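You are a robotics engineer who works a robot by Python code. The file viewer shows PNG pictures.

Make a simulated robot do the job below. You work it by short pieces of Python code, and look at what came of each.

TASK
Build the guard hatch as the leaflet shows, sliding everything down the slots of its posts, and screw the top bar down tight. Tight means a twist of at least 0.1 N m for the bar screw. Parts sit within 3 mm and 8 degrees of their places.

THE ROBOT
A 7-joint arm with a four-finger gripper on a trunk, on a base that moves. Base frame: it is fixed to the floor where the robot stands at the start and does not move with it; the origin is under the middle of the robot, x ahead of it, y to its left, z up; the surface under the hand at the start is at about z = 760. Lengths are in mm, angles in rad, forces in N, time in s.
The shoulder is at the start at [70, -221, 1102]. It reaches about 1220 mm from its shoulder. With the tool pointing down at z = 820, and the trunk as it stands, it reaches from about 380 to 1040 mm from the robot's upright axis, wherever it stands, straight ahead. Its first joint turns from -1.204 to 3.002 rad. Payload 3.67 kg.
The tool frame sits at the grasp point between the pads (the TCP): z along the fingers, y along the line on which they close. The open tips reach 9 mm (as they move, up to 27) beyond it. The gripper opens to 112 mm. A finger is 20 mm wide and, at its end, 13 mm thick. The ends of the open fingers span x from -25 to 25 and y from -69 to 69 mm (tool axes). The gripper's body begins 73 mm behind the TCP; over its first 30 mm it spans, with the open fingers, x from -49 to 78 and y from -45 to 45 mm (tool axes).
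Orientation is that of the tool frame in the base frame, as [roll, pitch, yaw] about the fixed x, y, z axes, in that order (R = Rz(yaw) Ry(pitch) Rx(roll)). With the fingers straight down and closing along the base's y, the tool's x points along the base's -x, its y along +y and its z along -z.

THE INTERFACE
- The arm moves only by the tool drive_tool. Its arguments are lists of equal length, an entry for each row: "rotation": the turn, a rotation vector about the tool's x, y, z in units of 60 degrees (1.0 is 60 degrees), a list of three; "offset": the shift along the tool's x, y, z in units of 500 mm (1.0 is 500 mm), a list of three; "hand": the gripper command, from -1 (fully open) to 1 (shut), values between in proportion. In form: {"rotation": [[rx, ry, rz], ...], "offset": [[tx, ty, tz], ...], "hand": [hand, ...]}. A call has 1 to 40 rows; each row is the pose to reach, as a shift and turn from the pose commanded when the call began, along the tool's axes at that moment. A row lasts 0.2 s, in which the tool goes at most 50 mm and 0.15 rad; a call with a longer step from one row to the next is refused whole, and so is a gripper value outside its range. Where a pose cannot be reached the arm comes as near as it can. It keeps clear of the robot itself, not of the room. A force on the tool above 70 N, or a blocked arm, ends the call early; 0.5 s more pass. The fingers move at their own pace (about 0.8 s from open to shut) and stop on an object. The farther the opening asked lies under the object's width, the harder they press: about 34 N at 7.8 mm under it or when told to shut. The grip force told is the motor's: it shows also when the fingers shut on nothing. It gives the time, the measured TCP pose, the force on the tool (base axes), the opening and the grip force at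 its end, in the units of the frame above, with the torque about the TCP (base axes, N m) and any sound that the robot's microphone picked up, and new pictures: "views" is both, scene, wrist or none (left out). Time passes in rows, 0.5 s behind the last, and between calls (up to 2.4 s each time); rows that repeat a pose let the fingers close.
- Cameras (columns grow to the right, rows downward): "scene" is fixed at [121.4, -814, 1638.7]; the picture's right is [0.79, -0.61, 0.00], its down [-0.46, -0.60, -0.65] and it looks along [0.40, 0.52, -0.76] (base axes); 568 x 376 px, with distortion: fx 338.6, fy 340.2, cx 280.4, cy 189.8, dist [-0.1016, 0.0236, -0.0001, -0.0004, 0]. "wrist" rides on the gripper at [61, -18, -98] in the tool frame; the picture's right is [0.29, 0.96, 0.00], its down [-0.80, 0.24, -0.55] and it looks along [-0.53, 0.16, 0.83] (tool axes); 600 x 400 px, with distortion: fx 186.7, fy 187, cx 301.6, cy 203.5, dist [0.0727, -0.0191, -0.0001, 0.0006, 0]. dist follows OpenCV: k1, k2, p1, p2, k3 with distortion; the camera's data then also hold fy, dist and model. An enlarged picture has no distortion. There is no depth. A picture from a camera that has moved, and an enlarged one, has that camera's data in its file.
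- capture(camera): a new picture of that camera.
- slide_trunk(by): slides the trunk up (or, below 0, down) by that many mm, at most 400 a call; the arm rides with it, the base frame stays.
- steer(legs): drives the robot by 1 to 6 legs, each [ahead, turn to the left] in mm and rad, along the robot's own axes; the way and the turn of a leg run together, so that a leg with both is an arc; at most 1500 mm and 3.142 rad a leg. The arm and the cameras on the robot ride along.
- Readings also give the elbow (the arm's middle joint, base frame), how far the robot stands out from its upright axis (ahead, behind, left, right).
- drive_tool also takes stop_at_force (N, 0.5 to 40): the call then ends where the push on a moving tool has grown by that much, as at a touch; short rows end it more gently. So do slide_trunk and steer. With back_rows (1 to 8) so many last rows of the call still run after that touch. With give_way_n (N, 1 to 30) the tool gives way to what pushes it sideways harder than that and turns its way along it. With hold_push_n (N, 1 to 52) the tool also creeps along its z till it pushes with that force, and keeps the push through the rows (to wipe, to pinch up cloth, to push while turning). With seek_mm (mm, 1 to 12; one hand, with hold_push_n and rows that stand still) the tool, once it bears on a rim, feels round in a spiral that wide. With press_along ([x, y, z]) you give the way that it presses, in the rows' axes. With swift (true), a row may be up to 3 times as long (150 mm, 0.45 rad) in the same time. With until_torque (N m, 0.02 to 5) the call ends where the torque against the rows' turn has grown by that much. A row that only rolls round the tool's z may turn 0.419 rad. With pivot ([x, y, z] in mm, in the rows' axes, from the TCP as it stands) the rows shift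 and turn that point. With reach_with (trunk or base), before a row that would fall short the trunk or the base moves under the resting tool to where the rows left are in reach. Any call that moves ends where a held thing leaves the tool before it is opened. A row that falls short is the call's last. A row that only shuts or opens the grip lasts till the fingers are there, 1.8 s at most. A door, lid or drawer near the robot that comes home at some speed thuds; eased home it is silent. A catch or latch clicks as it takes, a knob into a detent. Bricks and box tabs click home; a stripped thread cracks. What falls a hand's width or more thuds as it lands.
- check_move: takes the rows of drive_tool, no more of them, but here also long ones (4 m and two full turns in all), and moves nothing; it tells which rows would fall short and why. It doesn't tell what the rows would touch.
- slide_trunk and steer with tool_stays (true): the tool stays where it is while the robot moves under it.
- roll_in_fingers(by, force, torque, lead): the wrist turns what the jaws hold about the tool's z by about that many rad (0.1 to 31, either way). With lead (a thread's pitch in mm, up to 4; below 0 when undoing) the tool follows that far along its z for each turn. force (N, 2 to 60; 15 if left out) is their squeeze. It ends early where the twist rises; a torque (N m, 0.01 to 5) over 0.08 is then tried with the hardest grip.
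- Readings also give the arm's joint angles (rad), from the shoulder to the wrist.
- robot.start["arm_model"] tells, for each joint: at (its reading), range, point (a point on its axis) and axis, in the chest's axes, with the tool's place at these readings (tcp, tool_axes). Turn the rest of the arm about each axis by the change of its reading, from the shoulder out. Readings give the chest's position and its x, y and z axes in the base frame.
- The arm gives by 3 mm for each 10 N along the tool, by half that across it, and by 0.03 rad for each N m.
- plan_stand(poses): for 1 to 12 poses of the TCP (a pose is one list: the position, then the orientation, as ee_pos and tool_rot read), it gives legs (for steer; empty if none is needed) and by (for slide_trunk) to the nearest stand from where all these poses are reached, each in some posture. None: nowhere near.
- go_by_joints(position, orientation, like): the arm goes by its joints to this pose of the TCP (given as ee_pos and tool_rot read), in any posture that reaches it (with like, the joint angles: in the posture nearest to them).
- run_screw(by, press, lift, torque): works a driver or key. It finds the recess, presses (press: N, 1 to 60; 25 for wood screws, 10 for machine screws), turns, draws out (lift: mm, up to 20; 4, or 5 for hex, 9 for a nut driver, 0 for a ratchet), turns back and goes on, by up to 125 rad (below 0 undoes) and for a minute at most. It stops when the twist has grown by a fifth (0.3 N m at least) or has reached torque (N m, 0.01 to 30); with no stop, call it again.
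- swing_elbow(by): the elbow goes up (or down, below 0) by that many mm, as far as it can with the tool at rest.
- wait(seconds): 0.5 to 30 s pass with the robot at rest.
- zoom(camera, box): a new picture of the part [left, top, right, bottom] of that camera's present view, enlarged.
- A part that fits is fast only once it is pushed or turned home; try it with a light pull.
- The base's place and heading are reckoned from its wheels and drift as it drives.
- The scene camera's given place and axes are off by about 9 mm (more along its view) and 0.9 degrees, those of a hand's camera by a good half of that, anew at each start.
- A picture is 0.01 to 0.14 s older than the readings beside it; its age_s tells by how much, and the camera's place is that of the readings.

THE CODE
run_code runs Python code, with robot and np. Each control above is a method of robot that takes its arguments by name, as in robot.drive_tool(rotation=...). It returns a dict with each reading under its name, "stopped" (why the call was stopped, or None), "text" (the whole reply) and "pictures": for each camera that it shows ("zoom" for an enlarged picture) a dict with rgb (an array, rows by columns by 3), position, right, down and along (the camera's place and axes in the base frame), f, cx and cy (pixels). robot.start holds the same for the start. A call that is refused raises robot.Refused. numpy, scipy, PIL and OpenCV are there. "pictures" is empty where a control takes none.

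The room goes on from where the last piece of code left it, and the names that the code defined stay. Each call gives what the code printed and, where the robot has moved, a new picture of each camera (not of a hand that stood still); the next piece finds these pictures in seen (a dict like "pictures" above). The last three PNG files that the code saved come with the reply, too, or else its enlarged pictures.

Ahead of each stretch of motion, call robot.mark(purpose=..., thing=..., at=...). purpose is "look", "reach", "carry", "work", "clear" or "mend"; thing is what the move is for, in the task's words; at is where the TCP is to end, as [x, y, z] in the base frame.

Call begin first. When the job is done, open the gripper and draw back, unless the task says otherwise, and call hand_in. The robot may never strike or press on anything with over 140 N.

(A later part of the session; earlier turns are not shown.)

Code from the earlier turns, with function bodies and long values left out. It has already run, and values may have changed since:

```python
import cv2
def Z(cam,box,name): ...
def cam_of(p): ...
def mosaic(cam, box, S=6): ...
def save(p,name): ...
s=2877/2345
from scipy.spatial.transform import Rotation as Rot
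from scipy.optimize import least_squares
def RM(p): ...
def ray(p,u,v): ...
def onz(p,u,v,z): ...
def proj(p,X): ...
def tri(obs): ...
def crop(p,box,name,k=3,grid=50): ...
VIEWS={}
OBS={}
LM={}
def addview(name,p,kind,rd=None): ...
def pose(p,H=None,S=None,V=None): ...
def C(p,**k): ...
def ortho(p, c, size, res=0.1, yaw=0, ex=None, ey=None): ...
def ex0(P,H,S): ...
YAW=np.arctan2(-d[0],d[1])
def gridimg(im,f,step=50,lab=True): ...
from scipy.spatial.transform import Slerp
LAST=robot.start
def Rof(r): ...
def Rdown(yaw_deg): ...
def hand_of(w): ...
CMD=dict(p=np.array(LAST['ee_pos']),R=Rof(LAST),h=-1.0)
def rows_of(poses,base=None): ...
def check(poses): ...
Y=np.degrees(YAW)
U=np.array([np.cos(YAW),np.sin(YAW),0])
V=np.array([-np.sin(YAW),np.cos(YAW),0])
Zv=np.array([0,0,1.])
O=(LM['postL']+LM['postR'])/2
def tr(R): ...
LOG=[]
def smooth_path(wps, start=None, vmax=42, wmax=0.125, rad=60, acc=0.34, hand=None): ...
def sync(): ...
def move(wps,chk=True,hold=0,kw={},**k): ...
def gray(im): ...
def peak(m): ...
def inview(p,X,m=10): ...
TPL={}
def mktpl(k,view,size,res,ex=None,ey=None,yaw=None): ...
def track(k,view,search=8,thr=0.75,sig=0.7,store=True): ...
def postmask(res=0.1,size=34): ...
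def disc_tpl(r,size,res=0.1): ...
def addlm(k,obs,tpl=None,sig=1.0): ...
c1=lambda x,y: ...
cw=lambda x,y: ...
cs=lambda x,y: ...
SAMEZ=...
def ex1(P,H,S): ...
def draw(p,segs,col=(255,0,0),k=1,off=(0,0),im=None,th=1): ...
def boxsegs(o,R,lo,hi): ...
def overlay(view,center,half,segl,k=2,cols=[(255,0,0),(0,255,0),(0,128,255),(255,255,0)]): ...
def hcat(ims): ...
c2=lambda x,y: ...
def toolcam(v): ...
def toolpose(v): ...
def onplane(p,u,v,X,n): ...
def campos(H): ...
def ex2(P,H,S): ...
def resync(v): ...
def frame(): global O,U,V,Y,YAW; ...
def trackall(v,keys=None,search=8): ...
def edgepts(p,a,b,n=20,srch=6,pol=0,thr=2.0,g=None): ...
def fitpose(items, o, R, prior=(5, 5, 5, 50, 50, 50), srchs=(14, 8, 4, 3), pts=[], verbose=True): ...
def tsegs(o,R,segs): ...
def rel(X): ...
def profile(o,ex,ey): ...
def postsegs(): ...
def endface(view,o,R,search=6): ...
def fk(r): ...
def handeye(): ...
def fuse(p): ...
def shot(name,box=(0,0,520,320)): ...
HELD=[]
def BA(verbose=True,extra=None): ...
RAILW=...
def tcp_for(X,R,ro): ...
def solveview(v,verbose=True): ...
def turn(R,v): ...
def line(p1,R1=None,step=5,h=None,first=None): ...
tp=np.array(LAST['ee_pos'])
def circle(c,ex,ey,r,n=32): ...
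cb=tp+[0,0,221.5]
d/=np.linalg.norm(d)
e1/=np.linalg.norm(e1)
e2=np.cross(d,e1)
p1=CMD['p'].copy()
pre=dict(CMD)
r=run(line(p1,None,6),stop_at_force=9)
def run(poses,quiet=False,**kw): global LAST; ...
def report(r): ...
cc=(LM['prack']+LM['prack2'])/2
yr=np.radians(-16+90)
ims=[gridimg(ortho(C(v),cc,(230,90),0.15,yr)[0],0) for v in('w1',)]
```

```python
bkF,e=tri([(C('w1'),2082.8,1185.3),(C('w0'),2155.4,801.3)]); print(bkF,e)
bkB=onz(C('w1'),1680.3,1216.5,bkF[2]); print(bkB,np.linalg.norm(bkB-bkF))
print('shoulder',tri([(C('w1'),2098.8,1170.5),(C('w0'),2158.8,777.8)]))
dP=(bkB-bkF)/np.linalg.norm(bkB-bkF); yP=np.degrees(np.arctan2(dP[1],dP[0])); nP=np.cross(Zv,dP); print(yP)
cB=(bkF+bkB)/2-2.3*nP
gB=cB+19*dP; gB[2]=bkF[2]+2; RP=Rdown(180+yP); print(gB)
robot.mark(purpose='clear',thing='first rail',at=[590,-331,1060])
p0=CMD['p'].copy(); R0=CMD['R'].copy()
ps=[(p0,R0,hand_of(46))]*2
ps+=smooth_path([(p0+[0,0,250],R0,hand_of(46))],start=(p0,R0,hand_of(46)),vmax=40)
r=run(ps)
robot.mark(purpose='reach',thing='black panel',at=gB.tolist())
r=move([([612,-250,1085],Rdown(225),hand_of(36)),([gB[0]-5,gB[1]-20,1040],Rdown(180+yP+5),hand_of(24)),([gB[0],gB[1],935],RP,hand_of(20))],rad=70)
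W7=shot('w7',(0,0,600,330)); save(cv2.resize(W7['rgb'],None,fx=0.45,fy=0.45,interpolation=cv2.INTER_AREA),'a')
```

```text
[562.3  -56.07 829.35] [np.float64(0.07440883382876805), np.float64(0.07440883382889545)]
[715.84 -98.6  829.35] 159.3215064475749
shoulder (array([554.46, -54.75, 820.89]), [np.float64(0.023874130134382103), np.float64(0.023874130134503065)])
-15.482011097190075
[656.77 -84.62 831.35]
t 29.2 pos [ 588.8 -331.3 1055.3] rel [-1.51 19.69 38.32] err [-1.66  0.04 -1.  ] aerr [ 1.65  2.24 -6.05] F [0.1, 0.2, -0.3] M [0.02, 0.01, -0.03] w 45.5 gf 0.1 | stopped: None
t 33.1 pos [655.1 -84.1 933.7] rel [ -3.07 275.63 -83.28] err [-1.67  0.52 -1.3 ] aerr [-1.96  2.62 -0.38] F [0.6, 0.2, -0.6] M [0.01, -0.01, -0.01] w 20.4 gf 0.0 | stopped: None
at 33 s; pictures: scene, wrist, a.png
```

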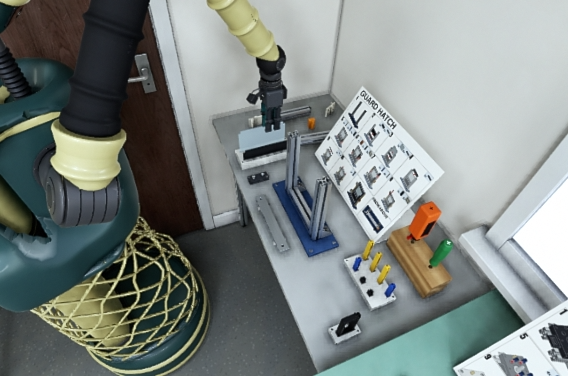

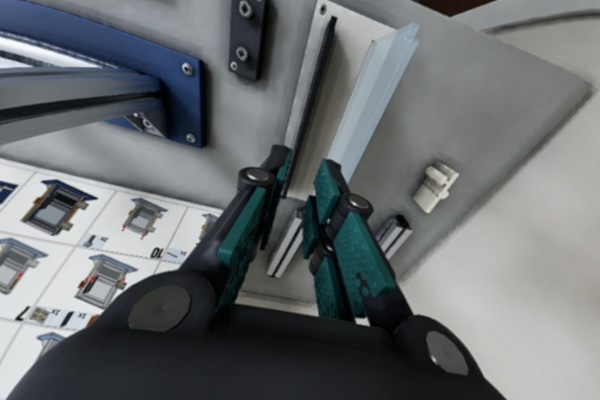

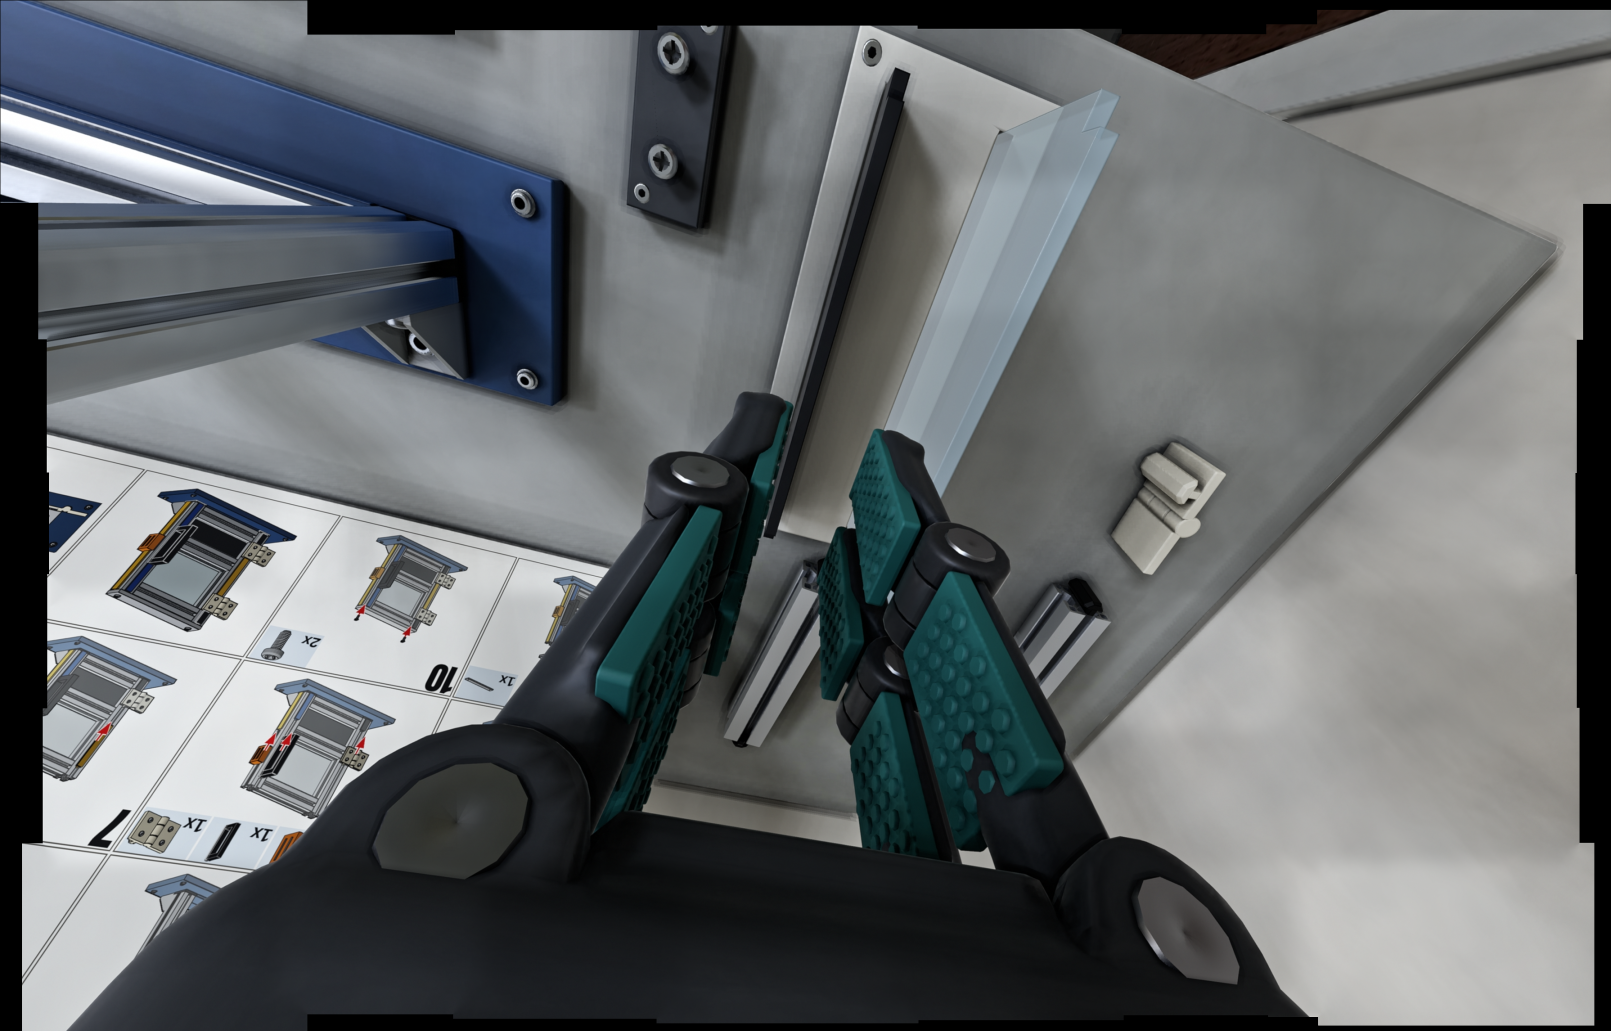

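```python
TPL['scr1']=TPL['scr2']=None
trackall('w7',['bFL','bBL','sbA','prack'])
trackall('w6',['holeR'])
c7=lambda x,y:((x+.5)/.45-.5,(y+.5)/.45-.5)
OBS['w7','pin1']=(*c7(1189,527),2.5)
OBS['w7','clB']=(*c7(1117.5,133),2)
so=BA(); frame()
p=C('w7')
bkF,e=tri([(C('w1'),2082.8,1185.3),(C('w0'),2155.4,801.3)]); bkB=onz(C('w1'),1680.3,1216.5,bkF[2]); print(bkF,bkB,e)
im,ff=ortho(p,(bkF+bkB)/2,(200,30),0.12,np.radians(yP+90))
im2,ff2=ortho(p,(LM['clA']+LM['clB'])/2,(200,30),0.12,np.radians(yP+90))
save(np.vstack([gridimg(im,0),gridimg(im2,0)]),'a'); print(im.shape)
```

```text
w7 leaf 15 ['bFL', 'bBL', 'sbA', 'prack']
w6 leaf 5 ['holeR']
H [ 4.13 -1.28  0.76 -7.12 -7.47 -6.51] S [  6.49   2.06  -4.43  -1.02   5.79 -19.08] cam [ 64.57 -14.67 -95.79]
s0  n 19 rms 0.51 {}
s1  n 53 rms 0.18 {}
w0 [-0.19  0.29 -0.   -0.2   0.03  1.15] n 71 rms 0.30 {}
w1 [-0.07  0.26 -0.24 -0.62  0.85 -0.73] n 39 rms 0.36 {}
w2 [ 0.24  0.2   0.3   0.   -0.11  0.12] n 3 rms 1.63 {'pin1': 2.0}
w4 [ 1.21 -0.3   0.92  2.66 -0.94 -0.35] n 29 rms 0.41 {}
w5 [ 0.47 -0.62  0.96  0.2  -0.04 -1.33] n 27 rms 0.31 {}
w6 [ 0.28 -1.14 -1.79 -0.01  0.22 -0.37] n 6 rms 1.18 {}
w7 [-0.44  1.8   0.12  0.02  0.27  0.06] n 21 rms 1.53 {'pin1': 5.1, 'clB': 4.2}
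held [[-0.1, -0.2]]
frame [ 585.   -350.7  1016.98] -15.365 190.95
[562.35 -56.02 829.15] [715.94 -98.54 829.15] [np.float64(0.07409906770705804), np.float64(0.07409906770709537)]
(251, 1667, 3)
at 33 s; pictures: a.png
```

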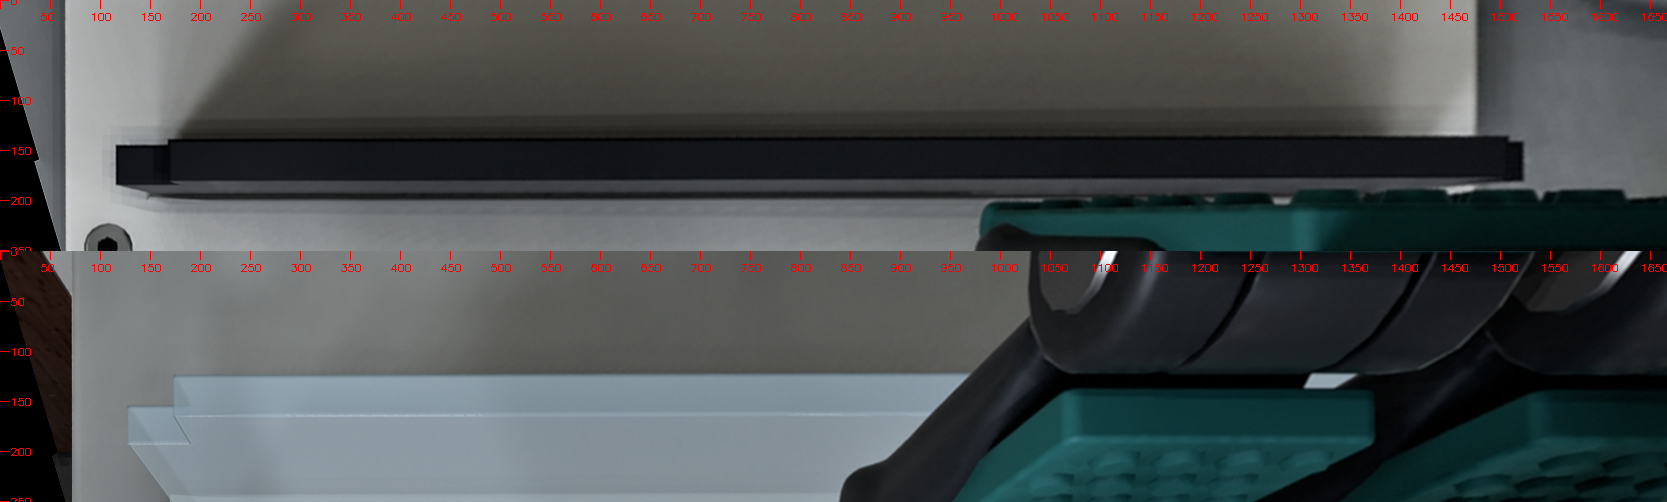

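```python
class SO: pass
def gn(f,x0,iters=6,fs=2.0):
    x=x0.copy(); J=None
    for it in range(iters):
        r=f(x)
        if it in(0,2):
            J=np.empty((len(r),len(x)))
            for i in range(len(x)):
                xx=x.copy(); xx[i]+=1e-3; J[:,i]=(f(xx)-r)/1e-3
        w=(1+(r/fs)**2)**-0.5
        A=J.T@(J*w[:,None])+1e-6*np.eye(len(x)); dx=-np.linalg.solve(A,J.T@(w*r)); x=x+dx
    so=SO(); so.x=x; so.fun=f(x); so.cov=np.linalg.inv(A); so.dx=np.abs(dx).max(); return so
_ls=least_squares
import types
def BAx(**k):
    global least_squares
    least_squares=lambda f,x0,**kk: gn(f,x0,10)
    try: so=BA(**k)
    finally: least_squares=_ls
    print('dx',round(so.dx,3),'sdH',np.sqrt(np.diag(so.cov))[:6]); frame(); return so
addlm('bkF',[('w1',2082.8,1185.3),('w0',2155.4,801.3),('w7',*proj(p,ff(168,139.5))[0])])
addlm('bkB',[('w1',1680.3,1216.5),('w7',*proj(p,ff(1508,136.5))[0])])
OBS['w7','clB']=(*proj(p,ff2(175,126))[0],1.0)
SAMEZ.append(['bkF','bkB'])
import time; t0=time.time(); so=BAx(); print(time.time()-t0)
for k in('bkF','bkB','clA','clB','prack','bFL','holeR'): print(k,LM[k])
print(np.linalg.norm(LM['bkF']-LM['bkB']),np.linalg.norm(LM['clA']-LM['clB']),np.linalg.norm(LM['holeR']-LM['holeL']))
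save(np.zeros((8,8,3),np.uint8),'a')
```

```text
H [ 4.29 -1.54  0.11 -7.35 -8.47 -6.56] S [  6.01   2.42  -0.44  -0.12   6.62 -19.79] cam [ 65.16 -14.68 -96.19]
s0  n 19 rms 0.57 {}
s1  n 53 rms 0.15 {}
w0 [-0.16  0.42 -0.96  0.65 -0.44  1.58] n 72 rms 0.27 {}
w1 [-0.43  0.1  -0.62 -0.43  0.76 -0.45] n 41 rms 0.35 {}
w2 [ 0.26 -0.06  0.12 -0.14 -0.2   0.17] n 3 rms 0.71 {}
w4 [ 0.66  0.13  0.76  2.22 -0.69  0.11] n 29 rms 0.36 {}
w5 [-0.04 -0.23  0.85 -0.14  0.13 -0.81] n 27 rms 0.18 {}
w6 [-0.03 -0.82 -0.71  0.29  0.05 -0.24] n 6 rms 0.12 {}
w7 [-0.23  0.39  0.52 -0.98  0.8  -0.36] n 23 rms 0.48 {'pin1': 2.0}
held [[0.1, 0.7]]
dx 0.0 sdH [0.39 0.85 1.19 1.05 1.17 1.62]
frame [ 584.4  -351.11 1017.86] -15.377 189.96
0.647841215133667
bkF [561.92 -59.53 833.32]
bkB [ 714.26 -101.5   833.34]
clA [725.39 -59.64 885.4 ]
clB [573.84 -17.45 885.41]
prack [544.13 -67.45 794.34]
bFL [ 589.02 -209.52  776.88]
holeR [ 457.63 -415.1   778.88]
158.01447680945859 157.31173182608453 189.73586124556138
at 33 s; pictures: a.png
```

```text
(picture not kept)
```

```python
HELD.clear(); so=BAx(verbose=['w7'])
resync('w7')
bkF,bkB=LM['bkF'],LM['bkB']; dP=(bkB-bkF)/np.linalg.norm(bkB-bkF); yP=np.degrees(np.arctan2(dP[1],dP[0])); nP=np.cross(Zv,dP); print(yP)
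cB=(bkF+bkB)/2-2.5*nP; gB=cB+19*dP+[0,0,1]; RP=Rdown(180+yP); print(gB,toolpose('w7')[0])
robot.mark(purpose='reach',thing='black panel',at=gB.tolist())
ps=smooth_path([(gB+[0,0,55],RP,hand_of(18)),(gB,RP,hand_of(16))],vmax=28)
ps+=[(gB,RP,hand_of(16)),(gB,RP,1.0),(gB,RP,1.0)]
r=run(ps)
W8=shot('w8',(0,0,440,320)); trackall('w8',['bFL','bBL','sbA']); solveview('w8')
tp,tR=toolpose('w8'); print(tp-gB,tR.T@(cB-tp))
save(cv2.resize(W8['rgb'],None,fx=0.4,fy=0.4,interpolation=cv2.INTER_AREA),'a')
```

```text
H [ 4.29 -1.53  0.12 -7.37 -8.48 -6.63] S [  6.04   2.17  -0.17  -0.26   6.59 -19.76] cam [ 65.15 -14.68 -96.19]
w7 [-0.25  0.34  0.55 -0.95  0.8  -0.38] n 23 rms 0.46 {}
held []
dx 0.0 sdH [0.39 0.85 1.19 1.05 1.18 1.62]
frame [ 584.41 -351.09 1017.96] -15.375 189.87
resync dp [-1.03 -0.82 -1.09] da [-3.2   3.3  -1.73]
-15.402683728794015
[655.73 -88.03 834.43] [655.74 -85.45 933.91]
t 35.4 pos [656.2 -87.7 834. ] rel [  -0.61  272.99 -183.96] err [ 0.47  0.33 -0.43] aerr [ 0.04 -2.09 -0.76] F [-0.2, -0.9, 0.1] M [-0.01, 0.05, -0.04] w 5.1 gf 33.2 | stopped: None
   mean force : [0.1, -0.42, 0.19]
w8 leaf 4 ['bFL', 'bBL', 'sbA']
w8 V [-0.97  0.62 -0.28 -0.44 -0.57  1.  ] rms 0.6223188733464277
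[ 0.    0.44 -0.08] [18.89 -0.41  0.86]
at 35 s; pictures: scene, wrist, a.png
```

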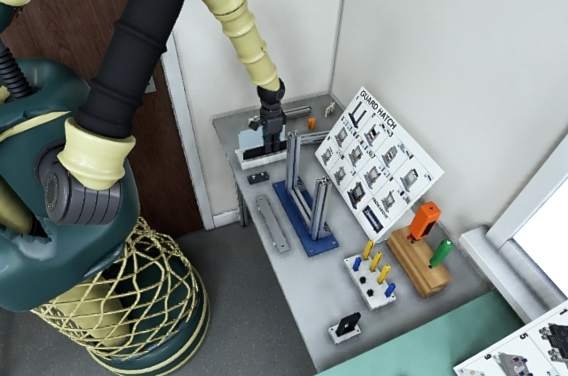

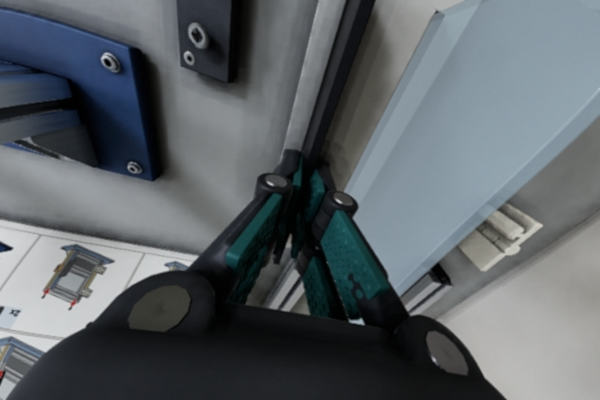

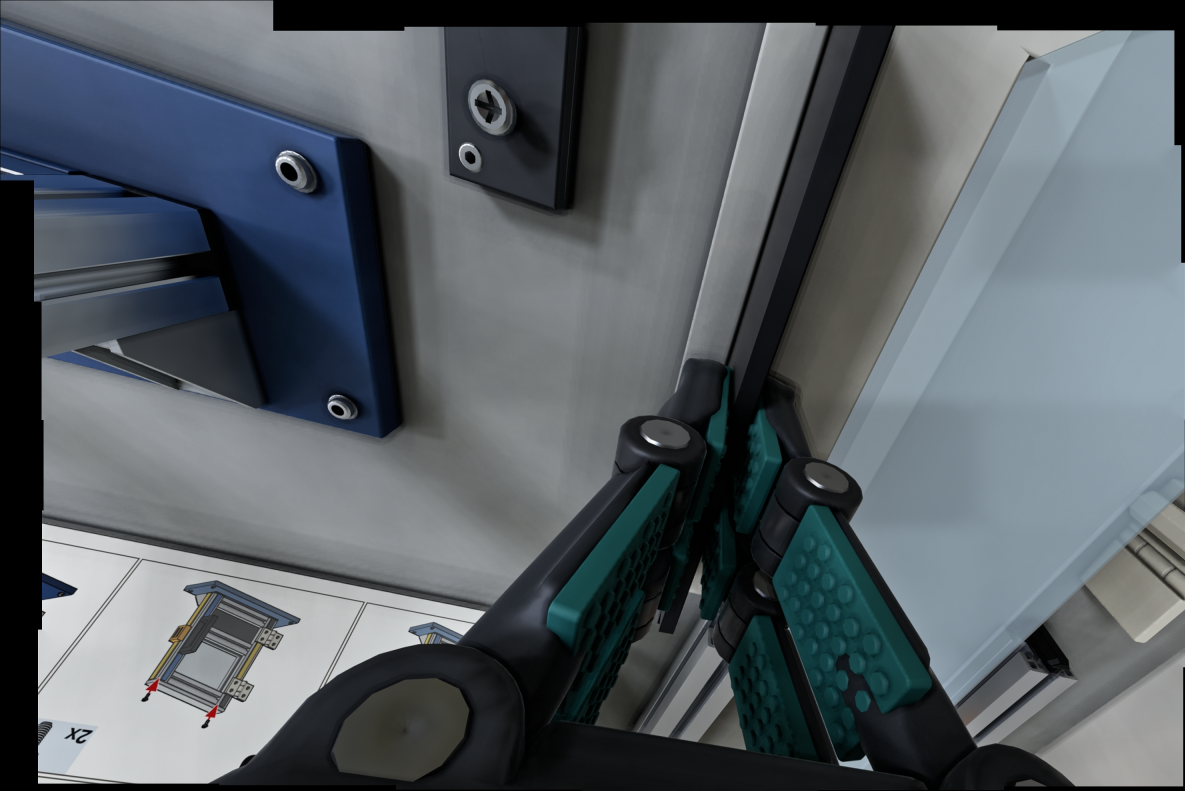

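```python
po=np.array([18.9,0,0.9])
Rt=Rdown(270+Y); tg=tcp_for(O+[0,0,70+12],Rt,po)
robot.mark(purpose='carry',thing='black panel',at=(tg+[0,0,-232]).tolist())
r=move([(gB+[0,0,150],RP),([640,-150,1108],Rdown(215)),(tg+[0,0,16],Rt),(tg,Rt)],rad=[40,50,12],vmax=38)
W9=shot('w9',(0,0,440,320)); trackall('w9',['holeR','holeL']); solveview('w9')
S9=addview('s9',mosaic('scene',[272,95,350,200]),'s')
tp,tR=toolpose('w9'); print(tp-tg,Rot.from_matrix(tR@Rt.T).as_rotvec()*1e3)
def panelsegs(o,R,Hh,ys=(-2.5,2.5),n=9):
    P=[(-79,0),(79,0),(79,n),(87,n),(87,Hh-n),(79,Hh-n),(79,Hh),(-79,Hh),(-79,Hh-n),(-87,Hh-n),(-87,n),(-79,n),(-79,0)]
    return [(o+R@[a[0],y,a[1]],o+R@[b[0],y,b[1]]) for y in ys for a,b in zip(P[:-1],P[1:])]
wo=tp+tR@po
i1=overlay('s9',O+[0,0,35],(75,105),[postsegs(),panelsegs(wo,tR,70,(2.5,))],2.2)
q=toolcam('w9'); im,ff=ortho(q,[0,0,po[2]],(170,24),0.12,ex=np.array([-1.,0,0]),ey=np.array([0,-1.,0]))
save(i1,'a'); save(gridimg(np.clip(im*1.8,0,255).astype(np.uint8),0),'b'); print(im.shape)
```

```text
t 39.7 pos [ 588.8 -332.7 1099.4] rel [-0.64 18.89 81.44] err [-0.62  0.16 -1.46] aerr [ 0.01 -3.73 -0.87] F [0.9, -0.5, 0.3] M [-0.04, -0.02, 0.02] w 5.1 gf 33.1 | stopped: None
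w9 leaf 31 ['holeR', 'holeL']
w9 V [ 0.23  0.39 -0.18 -0.64  2.42  2.02] rms 0.5041551522743739
[-0.23  0.73 -1.02] [-0.87 -1.54  1.07]
(201, 1417, 3)
at 40 s; pictures: scene, wrist, a.png, b.png
```

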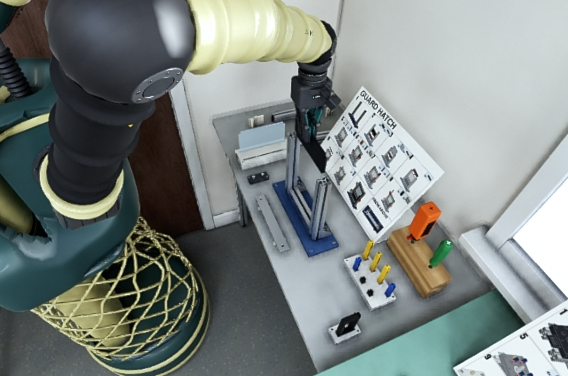

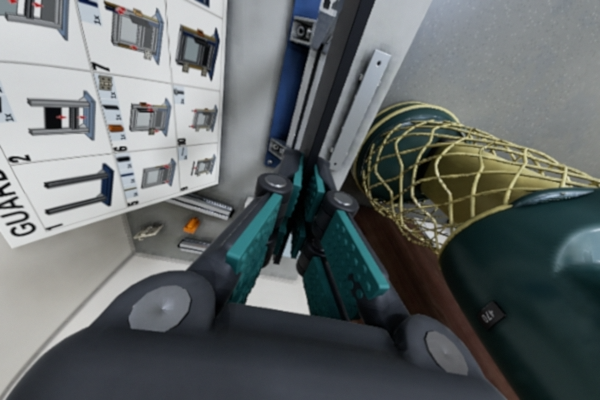

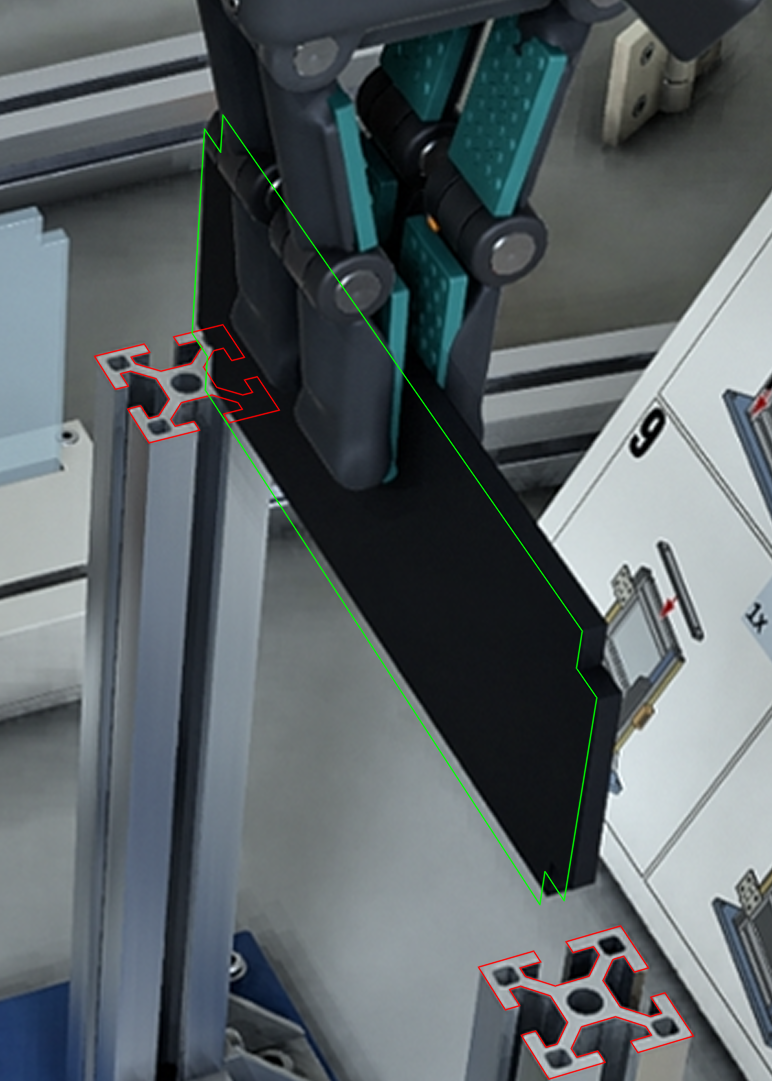

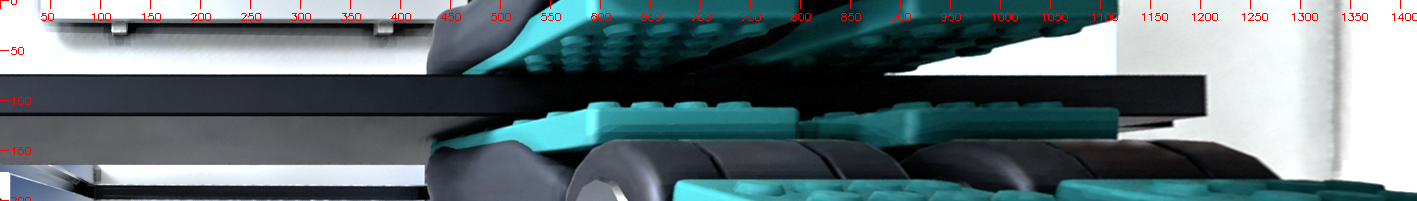

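```python
def toolrel_cam(sv,wv):
    tp,tR=toolpose(wv); p=dict(C(sv)); R=RM(p)@tR
    p.update(position=tR.T@(p['position']-tp),right=R[0],down=R[1],along=R[2]); return p
so=BAx(verbose=['w9'])
q=toolcam('w9'); sc_=toolrel_cam('s9','w9'); tp,tR=toolpose('w9')
def PW(Hh): return [((10,2.5,0),(55,2.5,0),12,0),((10,-2.5,0),(55,-2.5,0),12,0),((-77,2.5,0),(-45,2.5,0),8,0),((-77,-2.5,0),(-68,-2.5,0),4,0),((-79,-2,0),(-79,2,0),4,0),((20,-2.5,Hh),(55,-2.5,Hh),10,0)]
def PS(Hh,n=9): return [((-20,2.5,Hh),(75,2.5,Hh),20,0),((25,-2.5,0),(77,-2.5,0),12,0),((87,-2.5,n+3),(87,-2.5,Hh-n-3),12,0),((87,2,Hh-n),(87,-2,Hh-n),3,0),((79,-2.5,1),(79,-2.5,5),2,0),((-87,2.5,n+15),(-87,2.5,Hh-n-5),8,0)]
for Hh in(66,68,70):
    po,pR=fitpose([(q,PW(Hh)),(sc_,PS(Hh))],np.array([19.2,0.6,0.9]),Rot.from_rotvec([0.012,0,0]).as_matrix(),prior=(1,1,1,30,5,5),srchs=(7,4,3))
    wo,wR=tp+tR@po,tR@pR
    print(Hh,po,[rel(wo+wR@[xx,0,zz]) for xx in(-79,79) for zz in(0,Hh)])
Hh=68
po,pR=fitpose([(q,PW(Hh)),(sc_,PS(Hh))],np.array([19.2,0.6,0.9]),Rot.from_rotvec([0.012,0,0]).as_matrix(),prior=(1,1,1,30,5,5),srchs=(7,4,3)); wo,wR=tp+tR@po,tR@pR
g=dict(C('s9')); g['rgb']=(255*(g['rgb']/255.)**0.6).astype(np.uint8)
save(overlay(g,O-80*V+[0,0,35],(30,50),[postsegs(),panelsegs(wo,wR,Hh)],3.5),'a')
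```

```text
H [ 4.2  -1.75 -0.04 -7.56 -8.28 -6.45] S [  5.84   2.46  -0.23  -0.08   6.96 -19.5 ] cam [ 65.38 -14.85 -96.2 ]
w9 [ 0.09  0.31 -0.17 -0.62  1.91  1.66] n 33 rms 0.30 {}
held []
dx 0.0 sdH [0.36 0.84 1.18 0.96 1.06 1.54]
frame [ 584.36 -351.39 1018.02] -15.4 189.83
fit [ 1.   -0.21 -0.43  4.04 -1.44  0.97] res [(12, 0.2), (12, -0.0), (8, -0.1), (4, 0.2), (4, 0.1), (10, -0.3), (20, 1.6), (12, -0.9), (11, 0.0), (3, 1.0), (2, 0.1), (8, -0.1)]
66 [20.2   0.39  0.47] [array([-0.94, 78.54, 81.45]), array([ 0.27, 78.62, 15.46]), array([ -0.91, -79.46,  81.27]), array([  0.29, -79.38,  15.28])]
fit [ 0.73 -0.27 -0.77  1.57  4.93  0.23] res [(11, -0.1), (12, 0.1), (8, -0.0), (4, 0.4), (4, -0.1), (10, 0.1), (20, -0.2), (12, 0.2), (12, 0.1), (3, -0.9), (2, -0.0), (8, -0.3)]
68 [19.93  0.33  0.13] [array([-0.94, 78.8 , 81.28]), array([ 0.13, 78.45, 13.29]), array([ -0.8 , -79.19,  82.11]), array([  0.27, -79.55,  14.12])]
fit [ 1.06 -0.27 -0.82 -0.93  2.37  0.61] res [(12, -0.0), (12, 0.1), (8, -0.1), (4, 0.4), (4, -0.1), (10, 0.1), (9, -2.9), (12, 0.1), (11, 0.1), None, (2, 0.4), (8, -0.2)]
70 [20.26  0.33  0.08] [array([-0.9 , 78.48, 81.53]), array([ 0.03, 78.29, 11.54]), array([ -0.82, -79.52,  81.95]), array([  0.11, -79.71,  11.96])]
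fit [ 0.73 -0.27 -0.77  1.57  4.93  0.23] res [(11, -0.1), (12, 0.1), (8, -0.0), (4, 0.4), (4, -0.1), (10, 0.1), (20, -0.2), (12, 0.2), (12, 0.1), (3, -0.9), (2, -0.0), (8, -0.3)]
at 40 s; pictures: a.png
```

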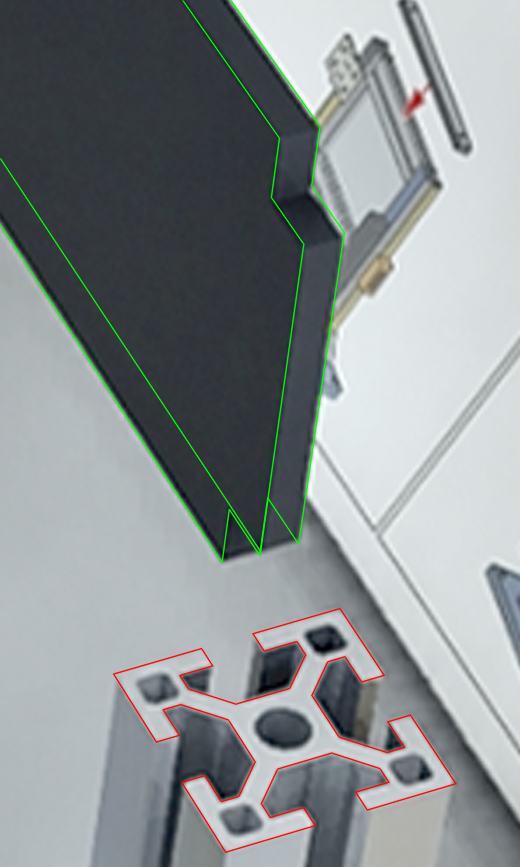

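```python
resync('w9')
pR=Rot.from_rotvec([0.0135,0.002,0.0002]).as_matrix(); po=np.array([19.8,0.33,0.3])
Rt=Rdown(270+Y)@pR.T
foot=po+pR@[0,0,68]
p1=tcp_for(O+[0,0,7],Rt,foot); print(p1-CMD['p'])
p2=p1+[0,0,-7-219-8]
ps=[(CMD['p']*.5+p1*.5,Slerp([0,1],Rot.from_matrix([CMD['R'],Rt]))(0.5).as_matrix(),1.0),(p1,Rt,1.0)]+line(p1+[0,0,-21],Rt,3.5,first=p1)+line(p2,Rt,7,first=p1+[0,0,-21])
r=run(ps,stop_at_force=7)
print('foot',rel(np.array(r['ee_pos'])+Rt@foot))
save(mosaic('scene',[272,140,345,240]),'a')
```

```text
resync dp [-0.36  0.65 -1.01] da [-0.86 -2.05  0.71]
[ 0.87 -0.18 -6.48]
t 50.5 pos [ 590.6 -331.1  865.4] rel [   0.63   21.22 -152.62] err [0.67 1.29 0.  ] aerr [ 4.31 -3.17 -1.62] F [0.1, 0.8, 0.3] M [0.02, 0.0, 0.0] w 5.1 gf 32.9 | stopped: stopped in row 39: the force on the tool changed by as much as was asked; the commanded pose now lies on the row's line, as far along as the tool got
foot [   0.3     1.42 -220.96]
at 50 s; pictures: scene, wrist, a.png
```

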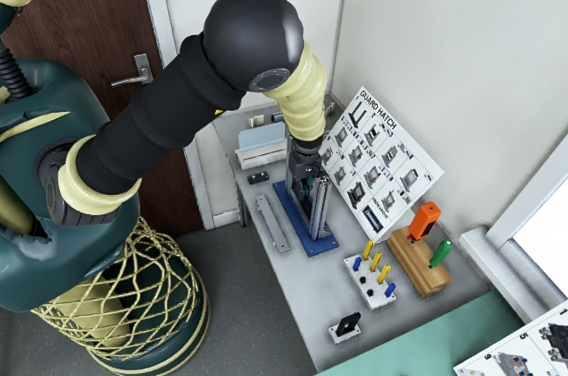

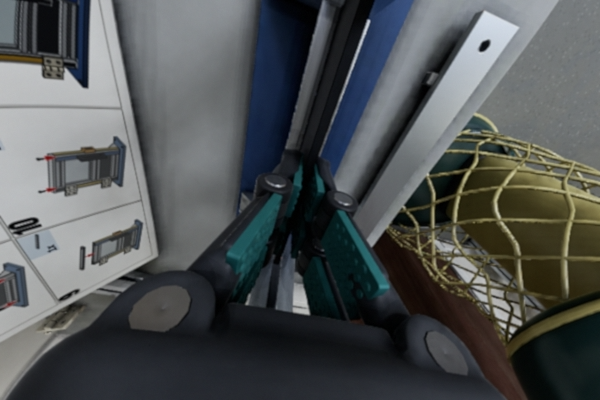

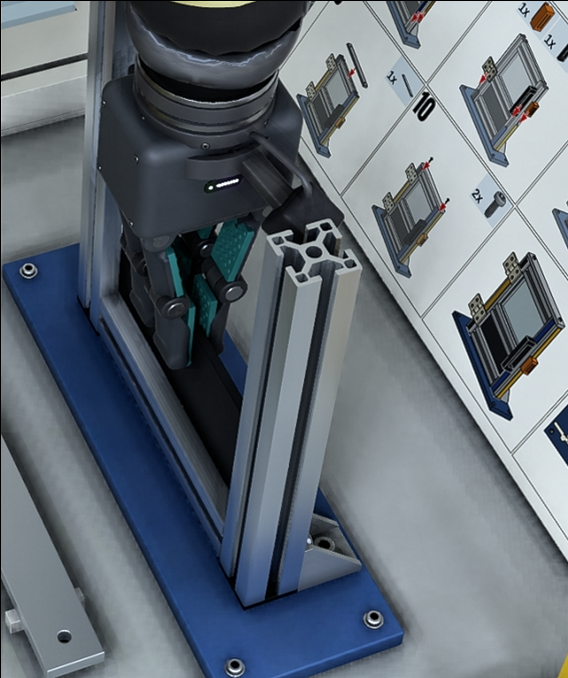

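```python
zr=LM['raA'][2]; print(zr,LM['pin1'],rel(LM['raA']))
cc=O+235*U+380*V; cc[2]=zr
ims=[]
for v in('w1','w9','w7'):
    im,ff=ortho(C(v),cc,(330,330),0.55,YAW); ims.append(gridimg(im,0))
save(hcat(ims),'a'); print(rel(ff(0,0)),im.shape)
# leaflet corners
print(rel(LM['leafBL']),rel(tri([(C('w0'),1242*s,1383*s),(C('s4'),611,18)])[0]),rel(tri([(C('w0'),1242*s,1383*s),(C('s4'),611,18)])[0]))
```

```text
789.2489866989101 [723.87 113.44 800.43] [ -73.42  547.24 -228.78]
[ 400.    545.   -228.78] (601, 601, 3)
[ 158.64  238.65 -252.86] [314.66 244.22   2.62] [314.66 244.22   2.62]
at 50 s; pictures: a.png
```

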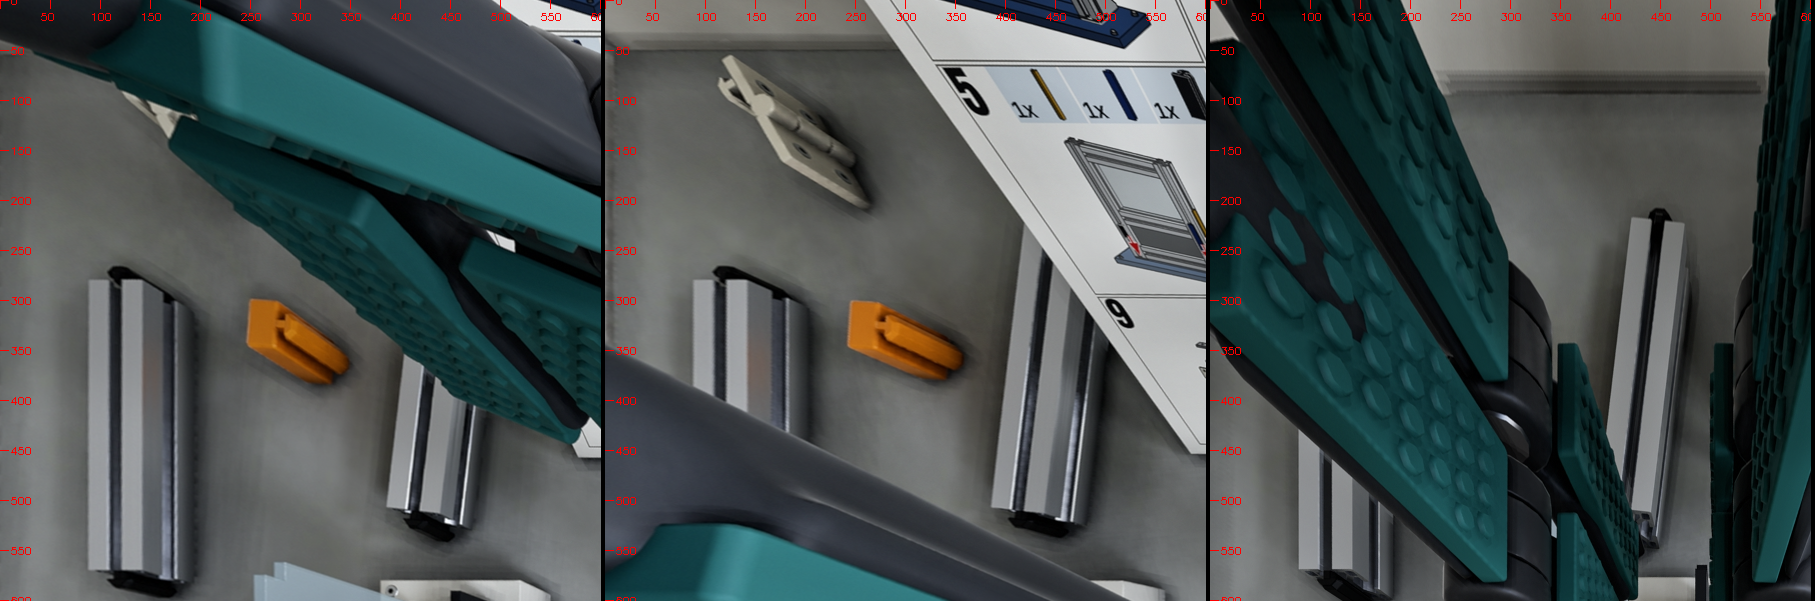

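```python
def W(u,v,z): X=O+u*U+v*V; X[2]=z; return X
a,b=W(119,317.3,zr),W(279,298.6,zr); dC=(b-a)/np.linalg.norm(b-a); yC=np.degrees(np.arctan2(dC[1],dC[0])); gC=(a+b)/2+19*dC; RC=Rdown(180+yC); print(yC,gC)
robot.mark(purpose='clear',thing='black panel',at=[590,-331,1060])
p0=CMD['p'].copy(); R0=CMD['R'].copy(); Rv=Rdown(270+Y)
ps=[(p0,R0,hand_of(24))]*2
ps+=smooth_path([(p0+[0,0,40],R0,hand_of(26)),(p0+[0,0,190],Rv,hand_of(40))],start=(p0,R0,hand_of(24)),vmax=40)
r=run(ps)
robot.mark(purpose='reach',thing='second rail',at=gC.tolist())
r=move([(W(25,130,1090),Rdown(225),hand_of(46)),(W(190,306,1010),RC,hand_of(46)),(gC+[0,0,85],RC,hand_of(46))],rad=70)
W10=shot('w10',(0,0,600,330)); trackall('w10',['prack2']); solveview('w10')
save(cv2.resize(W10['rgb'],None,fx=0.35,fy=0.35,interpolation=cv2.INTER_AREA),'a')
im,ff=ortho(C('w10'),(a+b)/2,(200,50),0.12,np.radians(yC+90)); save(gridimg(im,0),'b'); print(im.shape,r['elbow'])
```

```text
-22.065946935336854 [ 875.6  -114.48  789.25]
t 53.0 pos [ 589.7 -332.1 1055.3] rel [ 0.03 20.01 37.28] err [-0.23  0.29 -0.1 ] aerr [ 8.14 -0.59 -1.42] F [-0.7, -0.1, -0.9] M [-0.01, -0.01, 0.0] w 40.0 gf 0.1 | stopped: None
t 57.2 pos [ 876.7 -113.3  876.8] rel [ 218.62  307.17 -141.22] err [1.1  1.18 2.55] aerr [ 2.95 -2.28 -1.47] F [0.3, 1.2, -0.4] M [-0.01, -0.01, 0.01] w 46.0 gf 0.1 | stopped: None
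w10 leaf 7 []
w10 V [-0.07 -0.24  0.08 -1.93 -0.68 -0.93] rms 5.790865223920905
(417, 1667, 3) [499.1, -180.4, 1390.4]
at 57 s; pictures: scene, wrist, a.png, b.png
```

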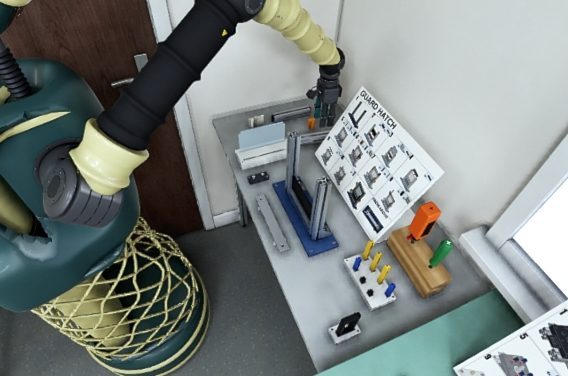

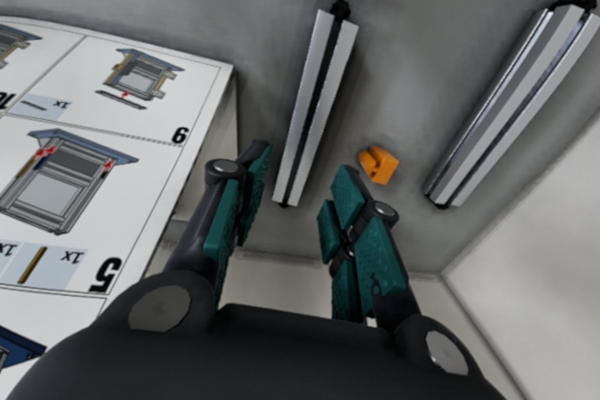

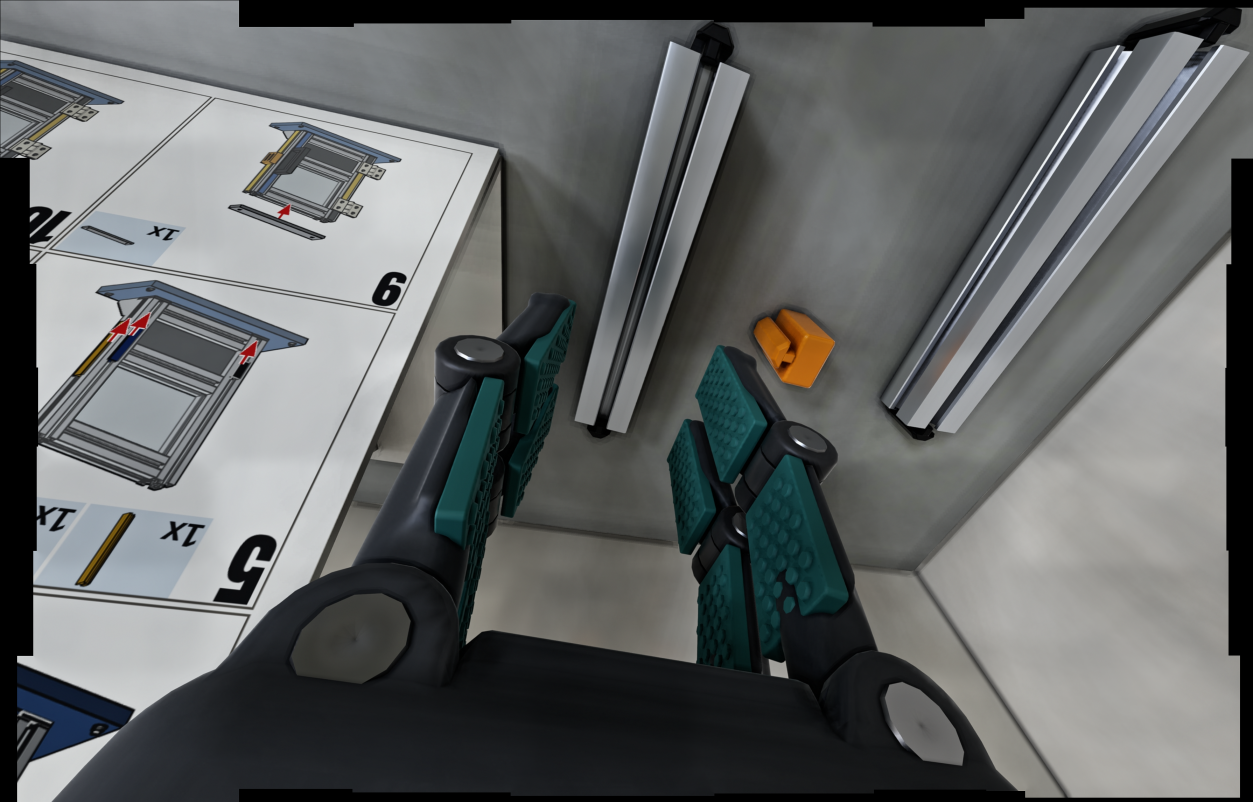

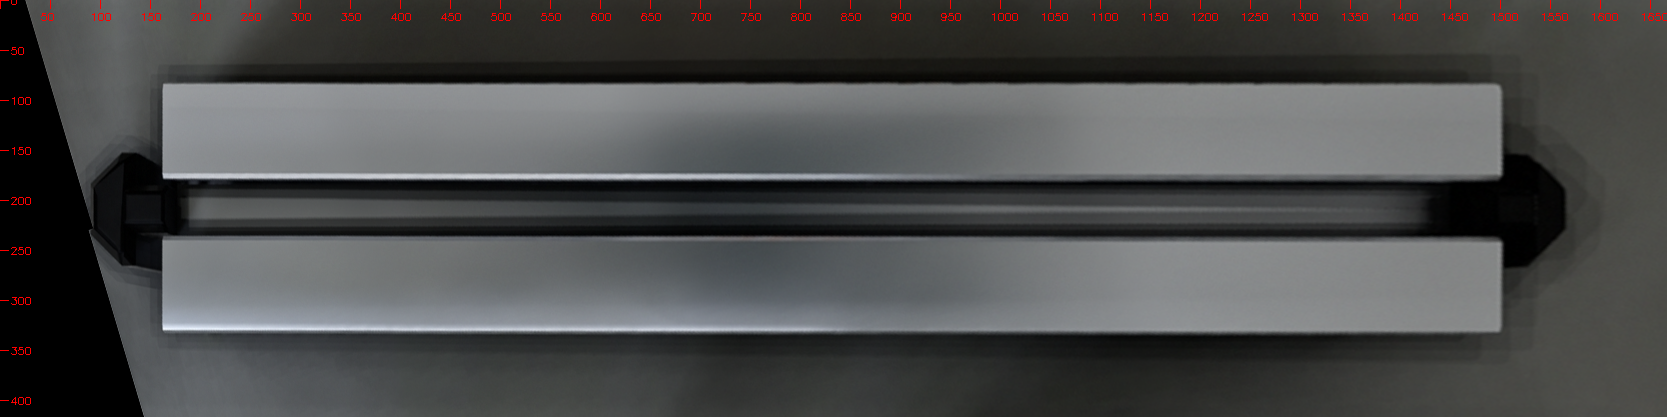

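```python
def resid(v):
    p=C(v); return {k:np.round(proj(p,LM[k])[0]-OBS[vv,k][:2],1).tolist() for (vv,k) in OBS if vv==v}
print(resid('w10'))
for k,e in resid('w10').items():
    OBS['w10',k]=(*OBS['w10',k][:2],2.5)
    if np.hypot(*e)>8: OBS.pop(('w10',k))
resync('w10')
gC[2]=zr+0.8
robot.mark(purpose='reach',thing='second rail',at=gC.tolist())
ps=smooth_path([(gC,RC,hand_of(44))],vmax=26)
ps+=[(gC,RC,hand_of(44)),(gC,RC,1.0),(gC,RC,1.0)]
r=run(ps)
assert 28<r['width']<31.5 and not r['stopped']
ro=np.array([19.0,0.4,0.]); Rt=Rdown(270+Y); tg=tcp_for(O+[0,0,30+10],Rt,ro)
robot.mark(purpose='carry',thing='second rail',at=(tg+[0,0,-170]).tolist())
r=move([(gC+[0,0,130]-5*U,RC),(W(70,290,1050),Rdown(185)),(W(10,130,1085),Rdown(240)),(tg+[0,0,22],Rt),(tg,Rt)],rad=[50,60,60,16],vmax=38)
W11=shot('w11',(0,0,440,320)); trackall('w11',['holeR']); solveview('w11')
S11=addview('s11',mosaic('scene',[285,120,345,200]),'s')
def rail_check(wv,sv):
    q=toolcam(wv); tp,tR=toolpose(wv)
    ro,rR=fitpose([(q,RAILW)],np.array([19.5,0.3,-0.5]),np.eye(3),prior=(3,3,3,3,3,5),srchs=(8,4,3)); print(ro,Rot.from_matrix(rR).as_rotvec()*1e3)
    wo,wR=tp+tR@ro,tR@rR
    for xx in(-80,80): print(rel(wo+wR@[xx,0,30]))
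    uv,sc=endface(sv,wo,wR); print('pred',proj(C(sv),wo+wR@[80,0,15]),uv,sc)
    e=wo+wR@[80,0,15]; print('scene says',rel(onz(C(sv),*uv,e[2])),'post R',rel(LM['postR']))
    i2=overlay(sv,LM['postR']+[0,0,20]+10*V,(35,42),[postsegs(),profile(e,wR[:,1],wR[:,2])],3)
    im,ff=ortho(q,[10,0,ro[2]],(160,40),0.16,ex=np.array([-1.,0,0]),ey=np.array([0,-1.,0]))
    save(hcat([i2,gridimg(im,0)]),'a'); return ro,rR
ro,rR=rail_check('w11','s11')
```

```text
{'L29': [2.1, 1.2], 'L31': [0.8, 0.7], 'L32': [-0.5, 0.4], 'L36': [-2.5, 0.2], 'L37': [0.2, -1.1], 'L39': [-12.1, -2.3], 'L49': [1.5, 0.1]}
resync dp [ 1.29 -0.16  2.54] da [ 0.63 -3.08 -2.54]
t 59.3 pos [ 874.4 -113.3  788.2] rel [ 216.41  306.56 -229.82] err [-1.2   1.18 -1.85] aerr [1.85 0.33 0.53] F [0.4, -0.1, 0.8] M [-0.01, -0.04, -0.03] w 30.0 gf 34.0 | stopped: None
   mean force : [0.13, -0.03, -0.03]
t 64.2 pos [ 589.6 -334.3 1057.9] rel [ 0.52 17.87 39.88] err [-0.19 -1.13 -0.12] aerr [3.84 2.68 4.58] F [-0.4, 0.0, -0.6] M [0.04, -0.01, 0.04] w 30.0 gf 33.9 | stopped: None
w11 leaf 26 ['holeR']
w11 V [ 0.79  0.65 -0.06 -0.19 -0.36 -0.1 ] rms 0.29534594936720926
fit [ 0.29 -0.26 -1.61  1.77  1.7  -0.96] res [(10, 0.1), (10, -0.1), (10, -0.1), (8, 0.1), (8, 0.5), (8, -0.5)]
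[19.79  0.04 -2.11] [ 1.77  1.7  -0.96]
[ 0.62 79.41 11.88]
[  1.37 -80.59  11.5 ]
pred [[229.78 304.79]] [228.07 304.07] 0.5819530487060547
scene says [  0.92 -80.01  26.5 ] post R [  0.   -94.92   0.03]
at 64 s; pictures: scene, wrist, a.png
```

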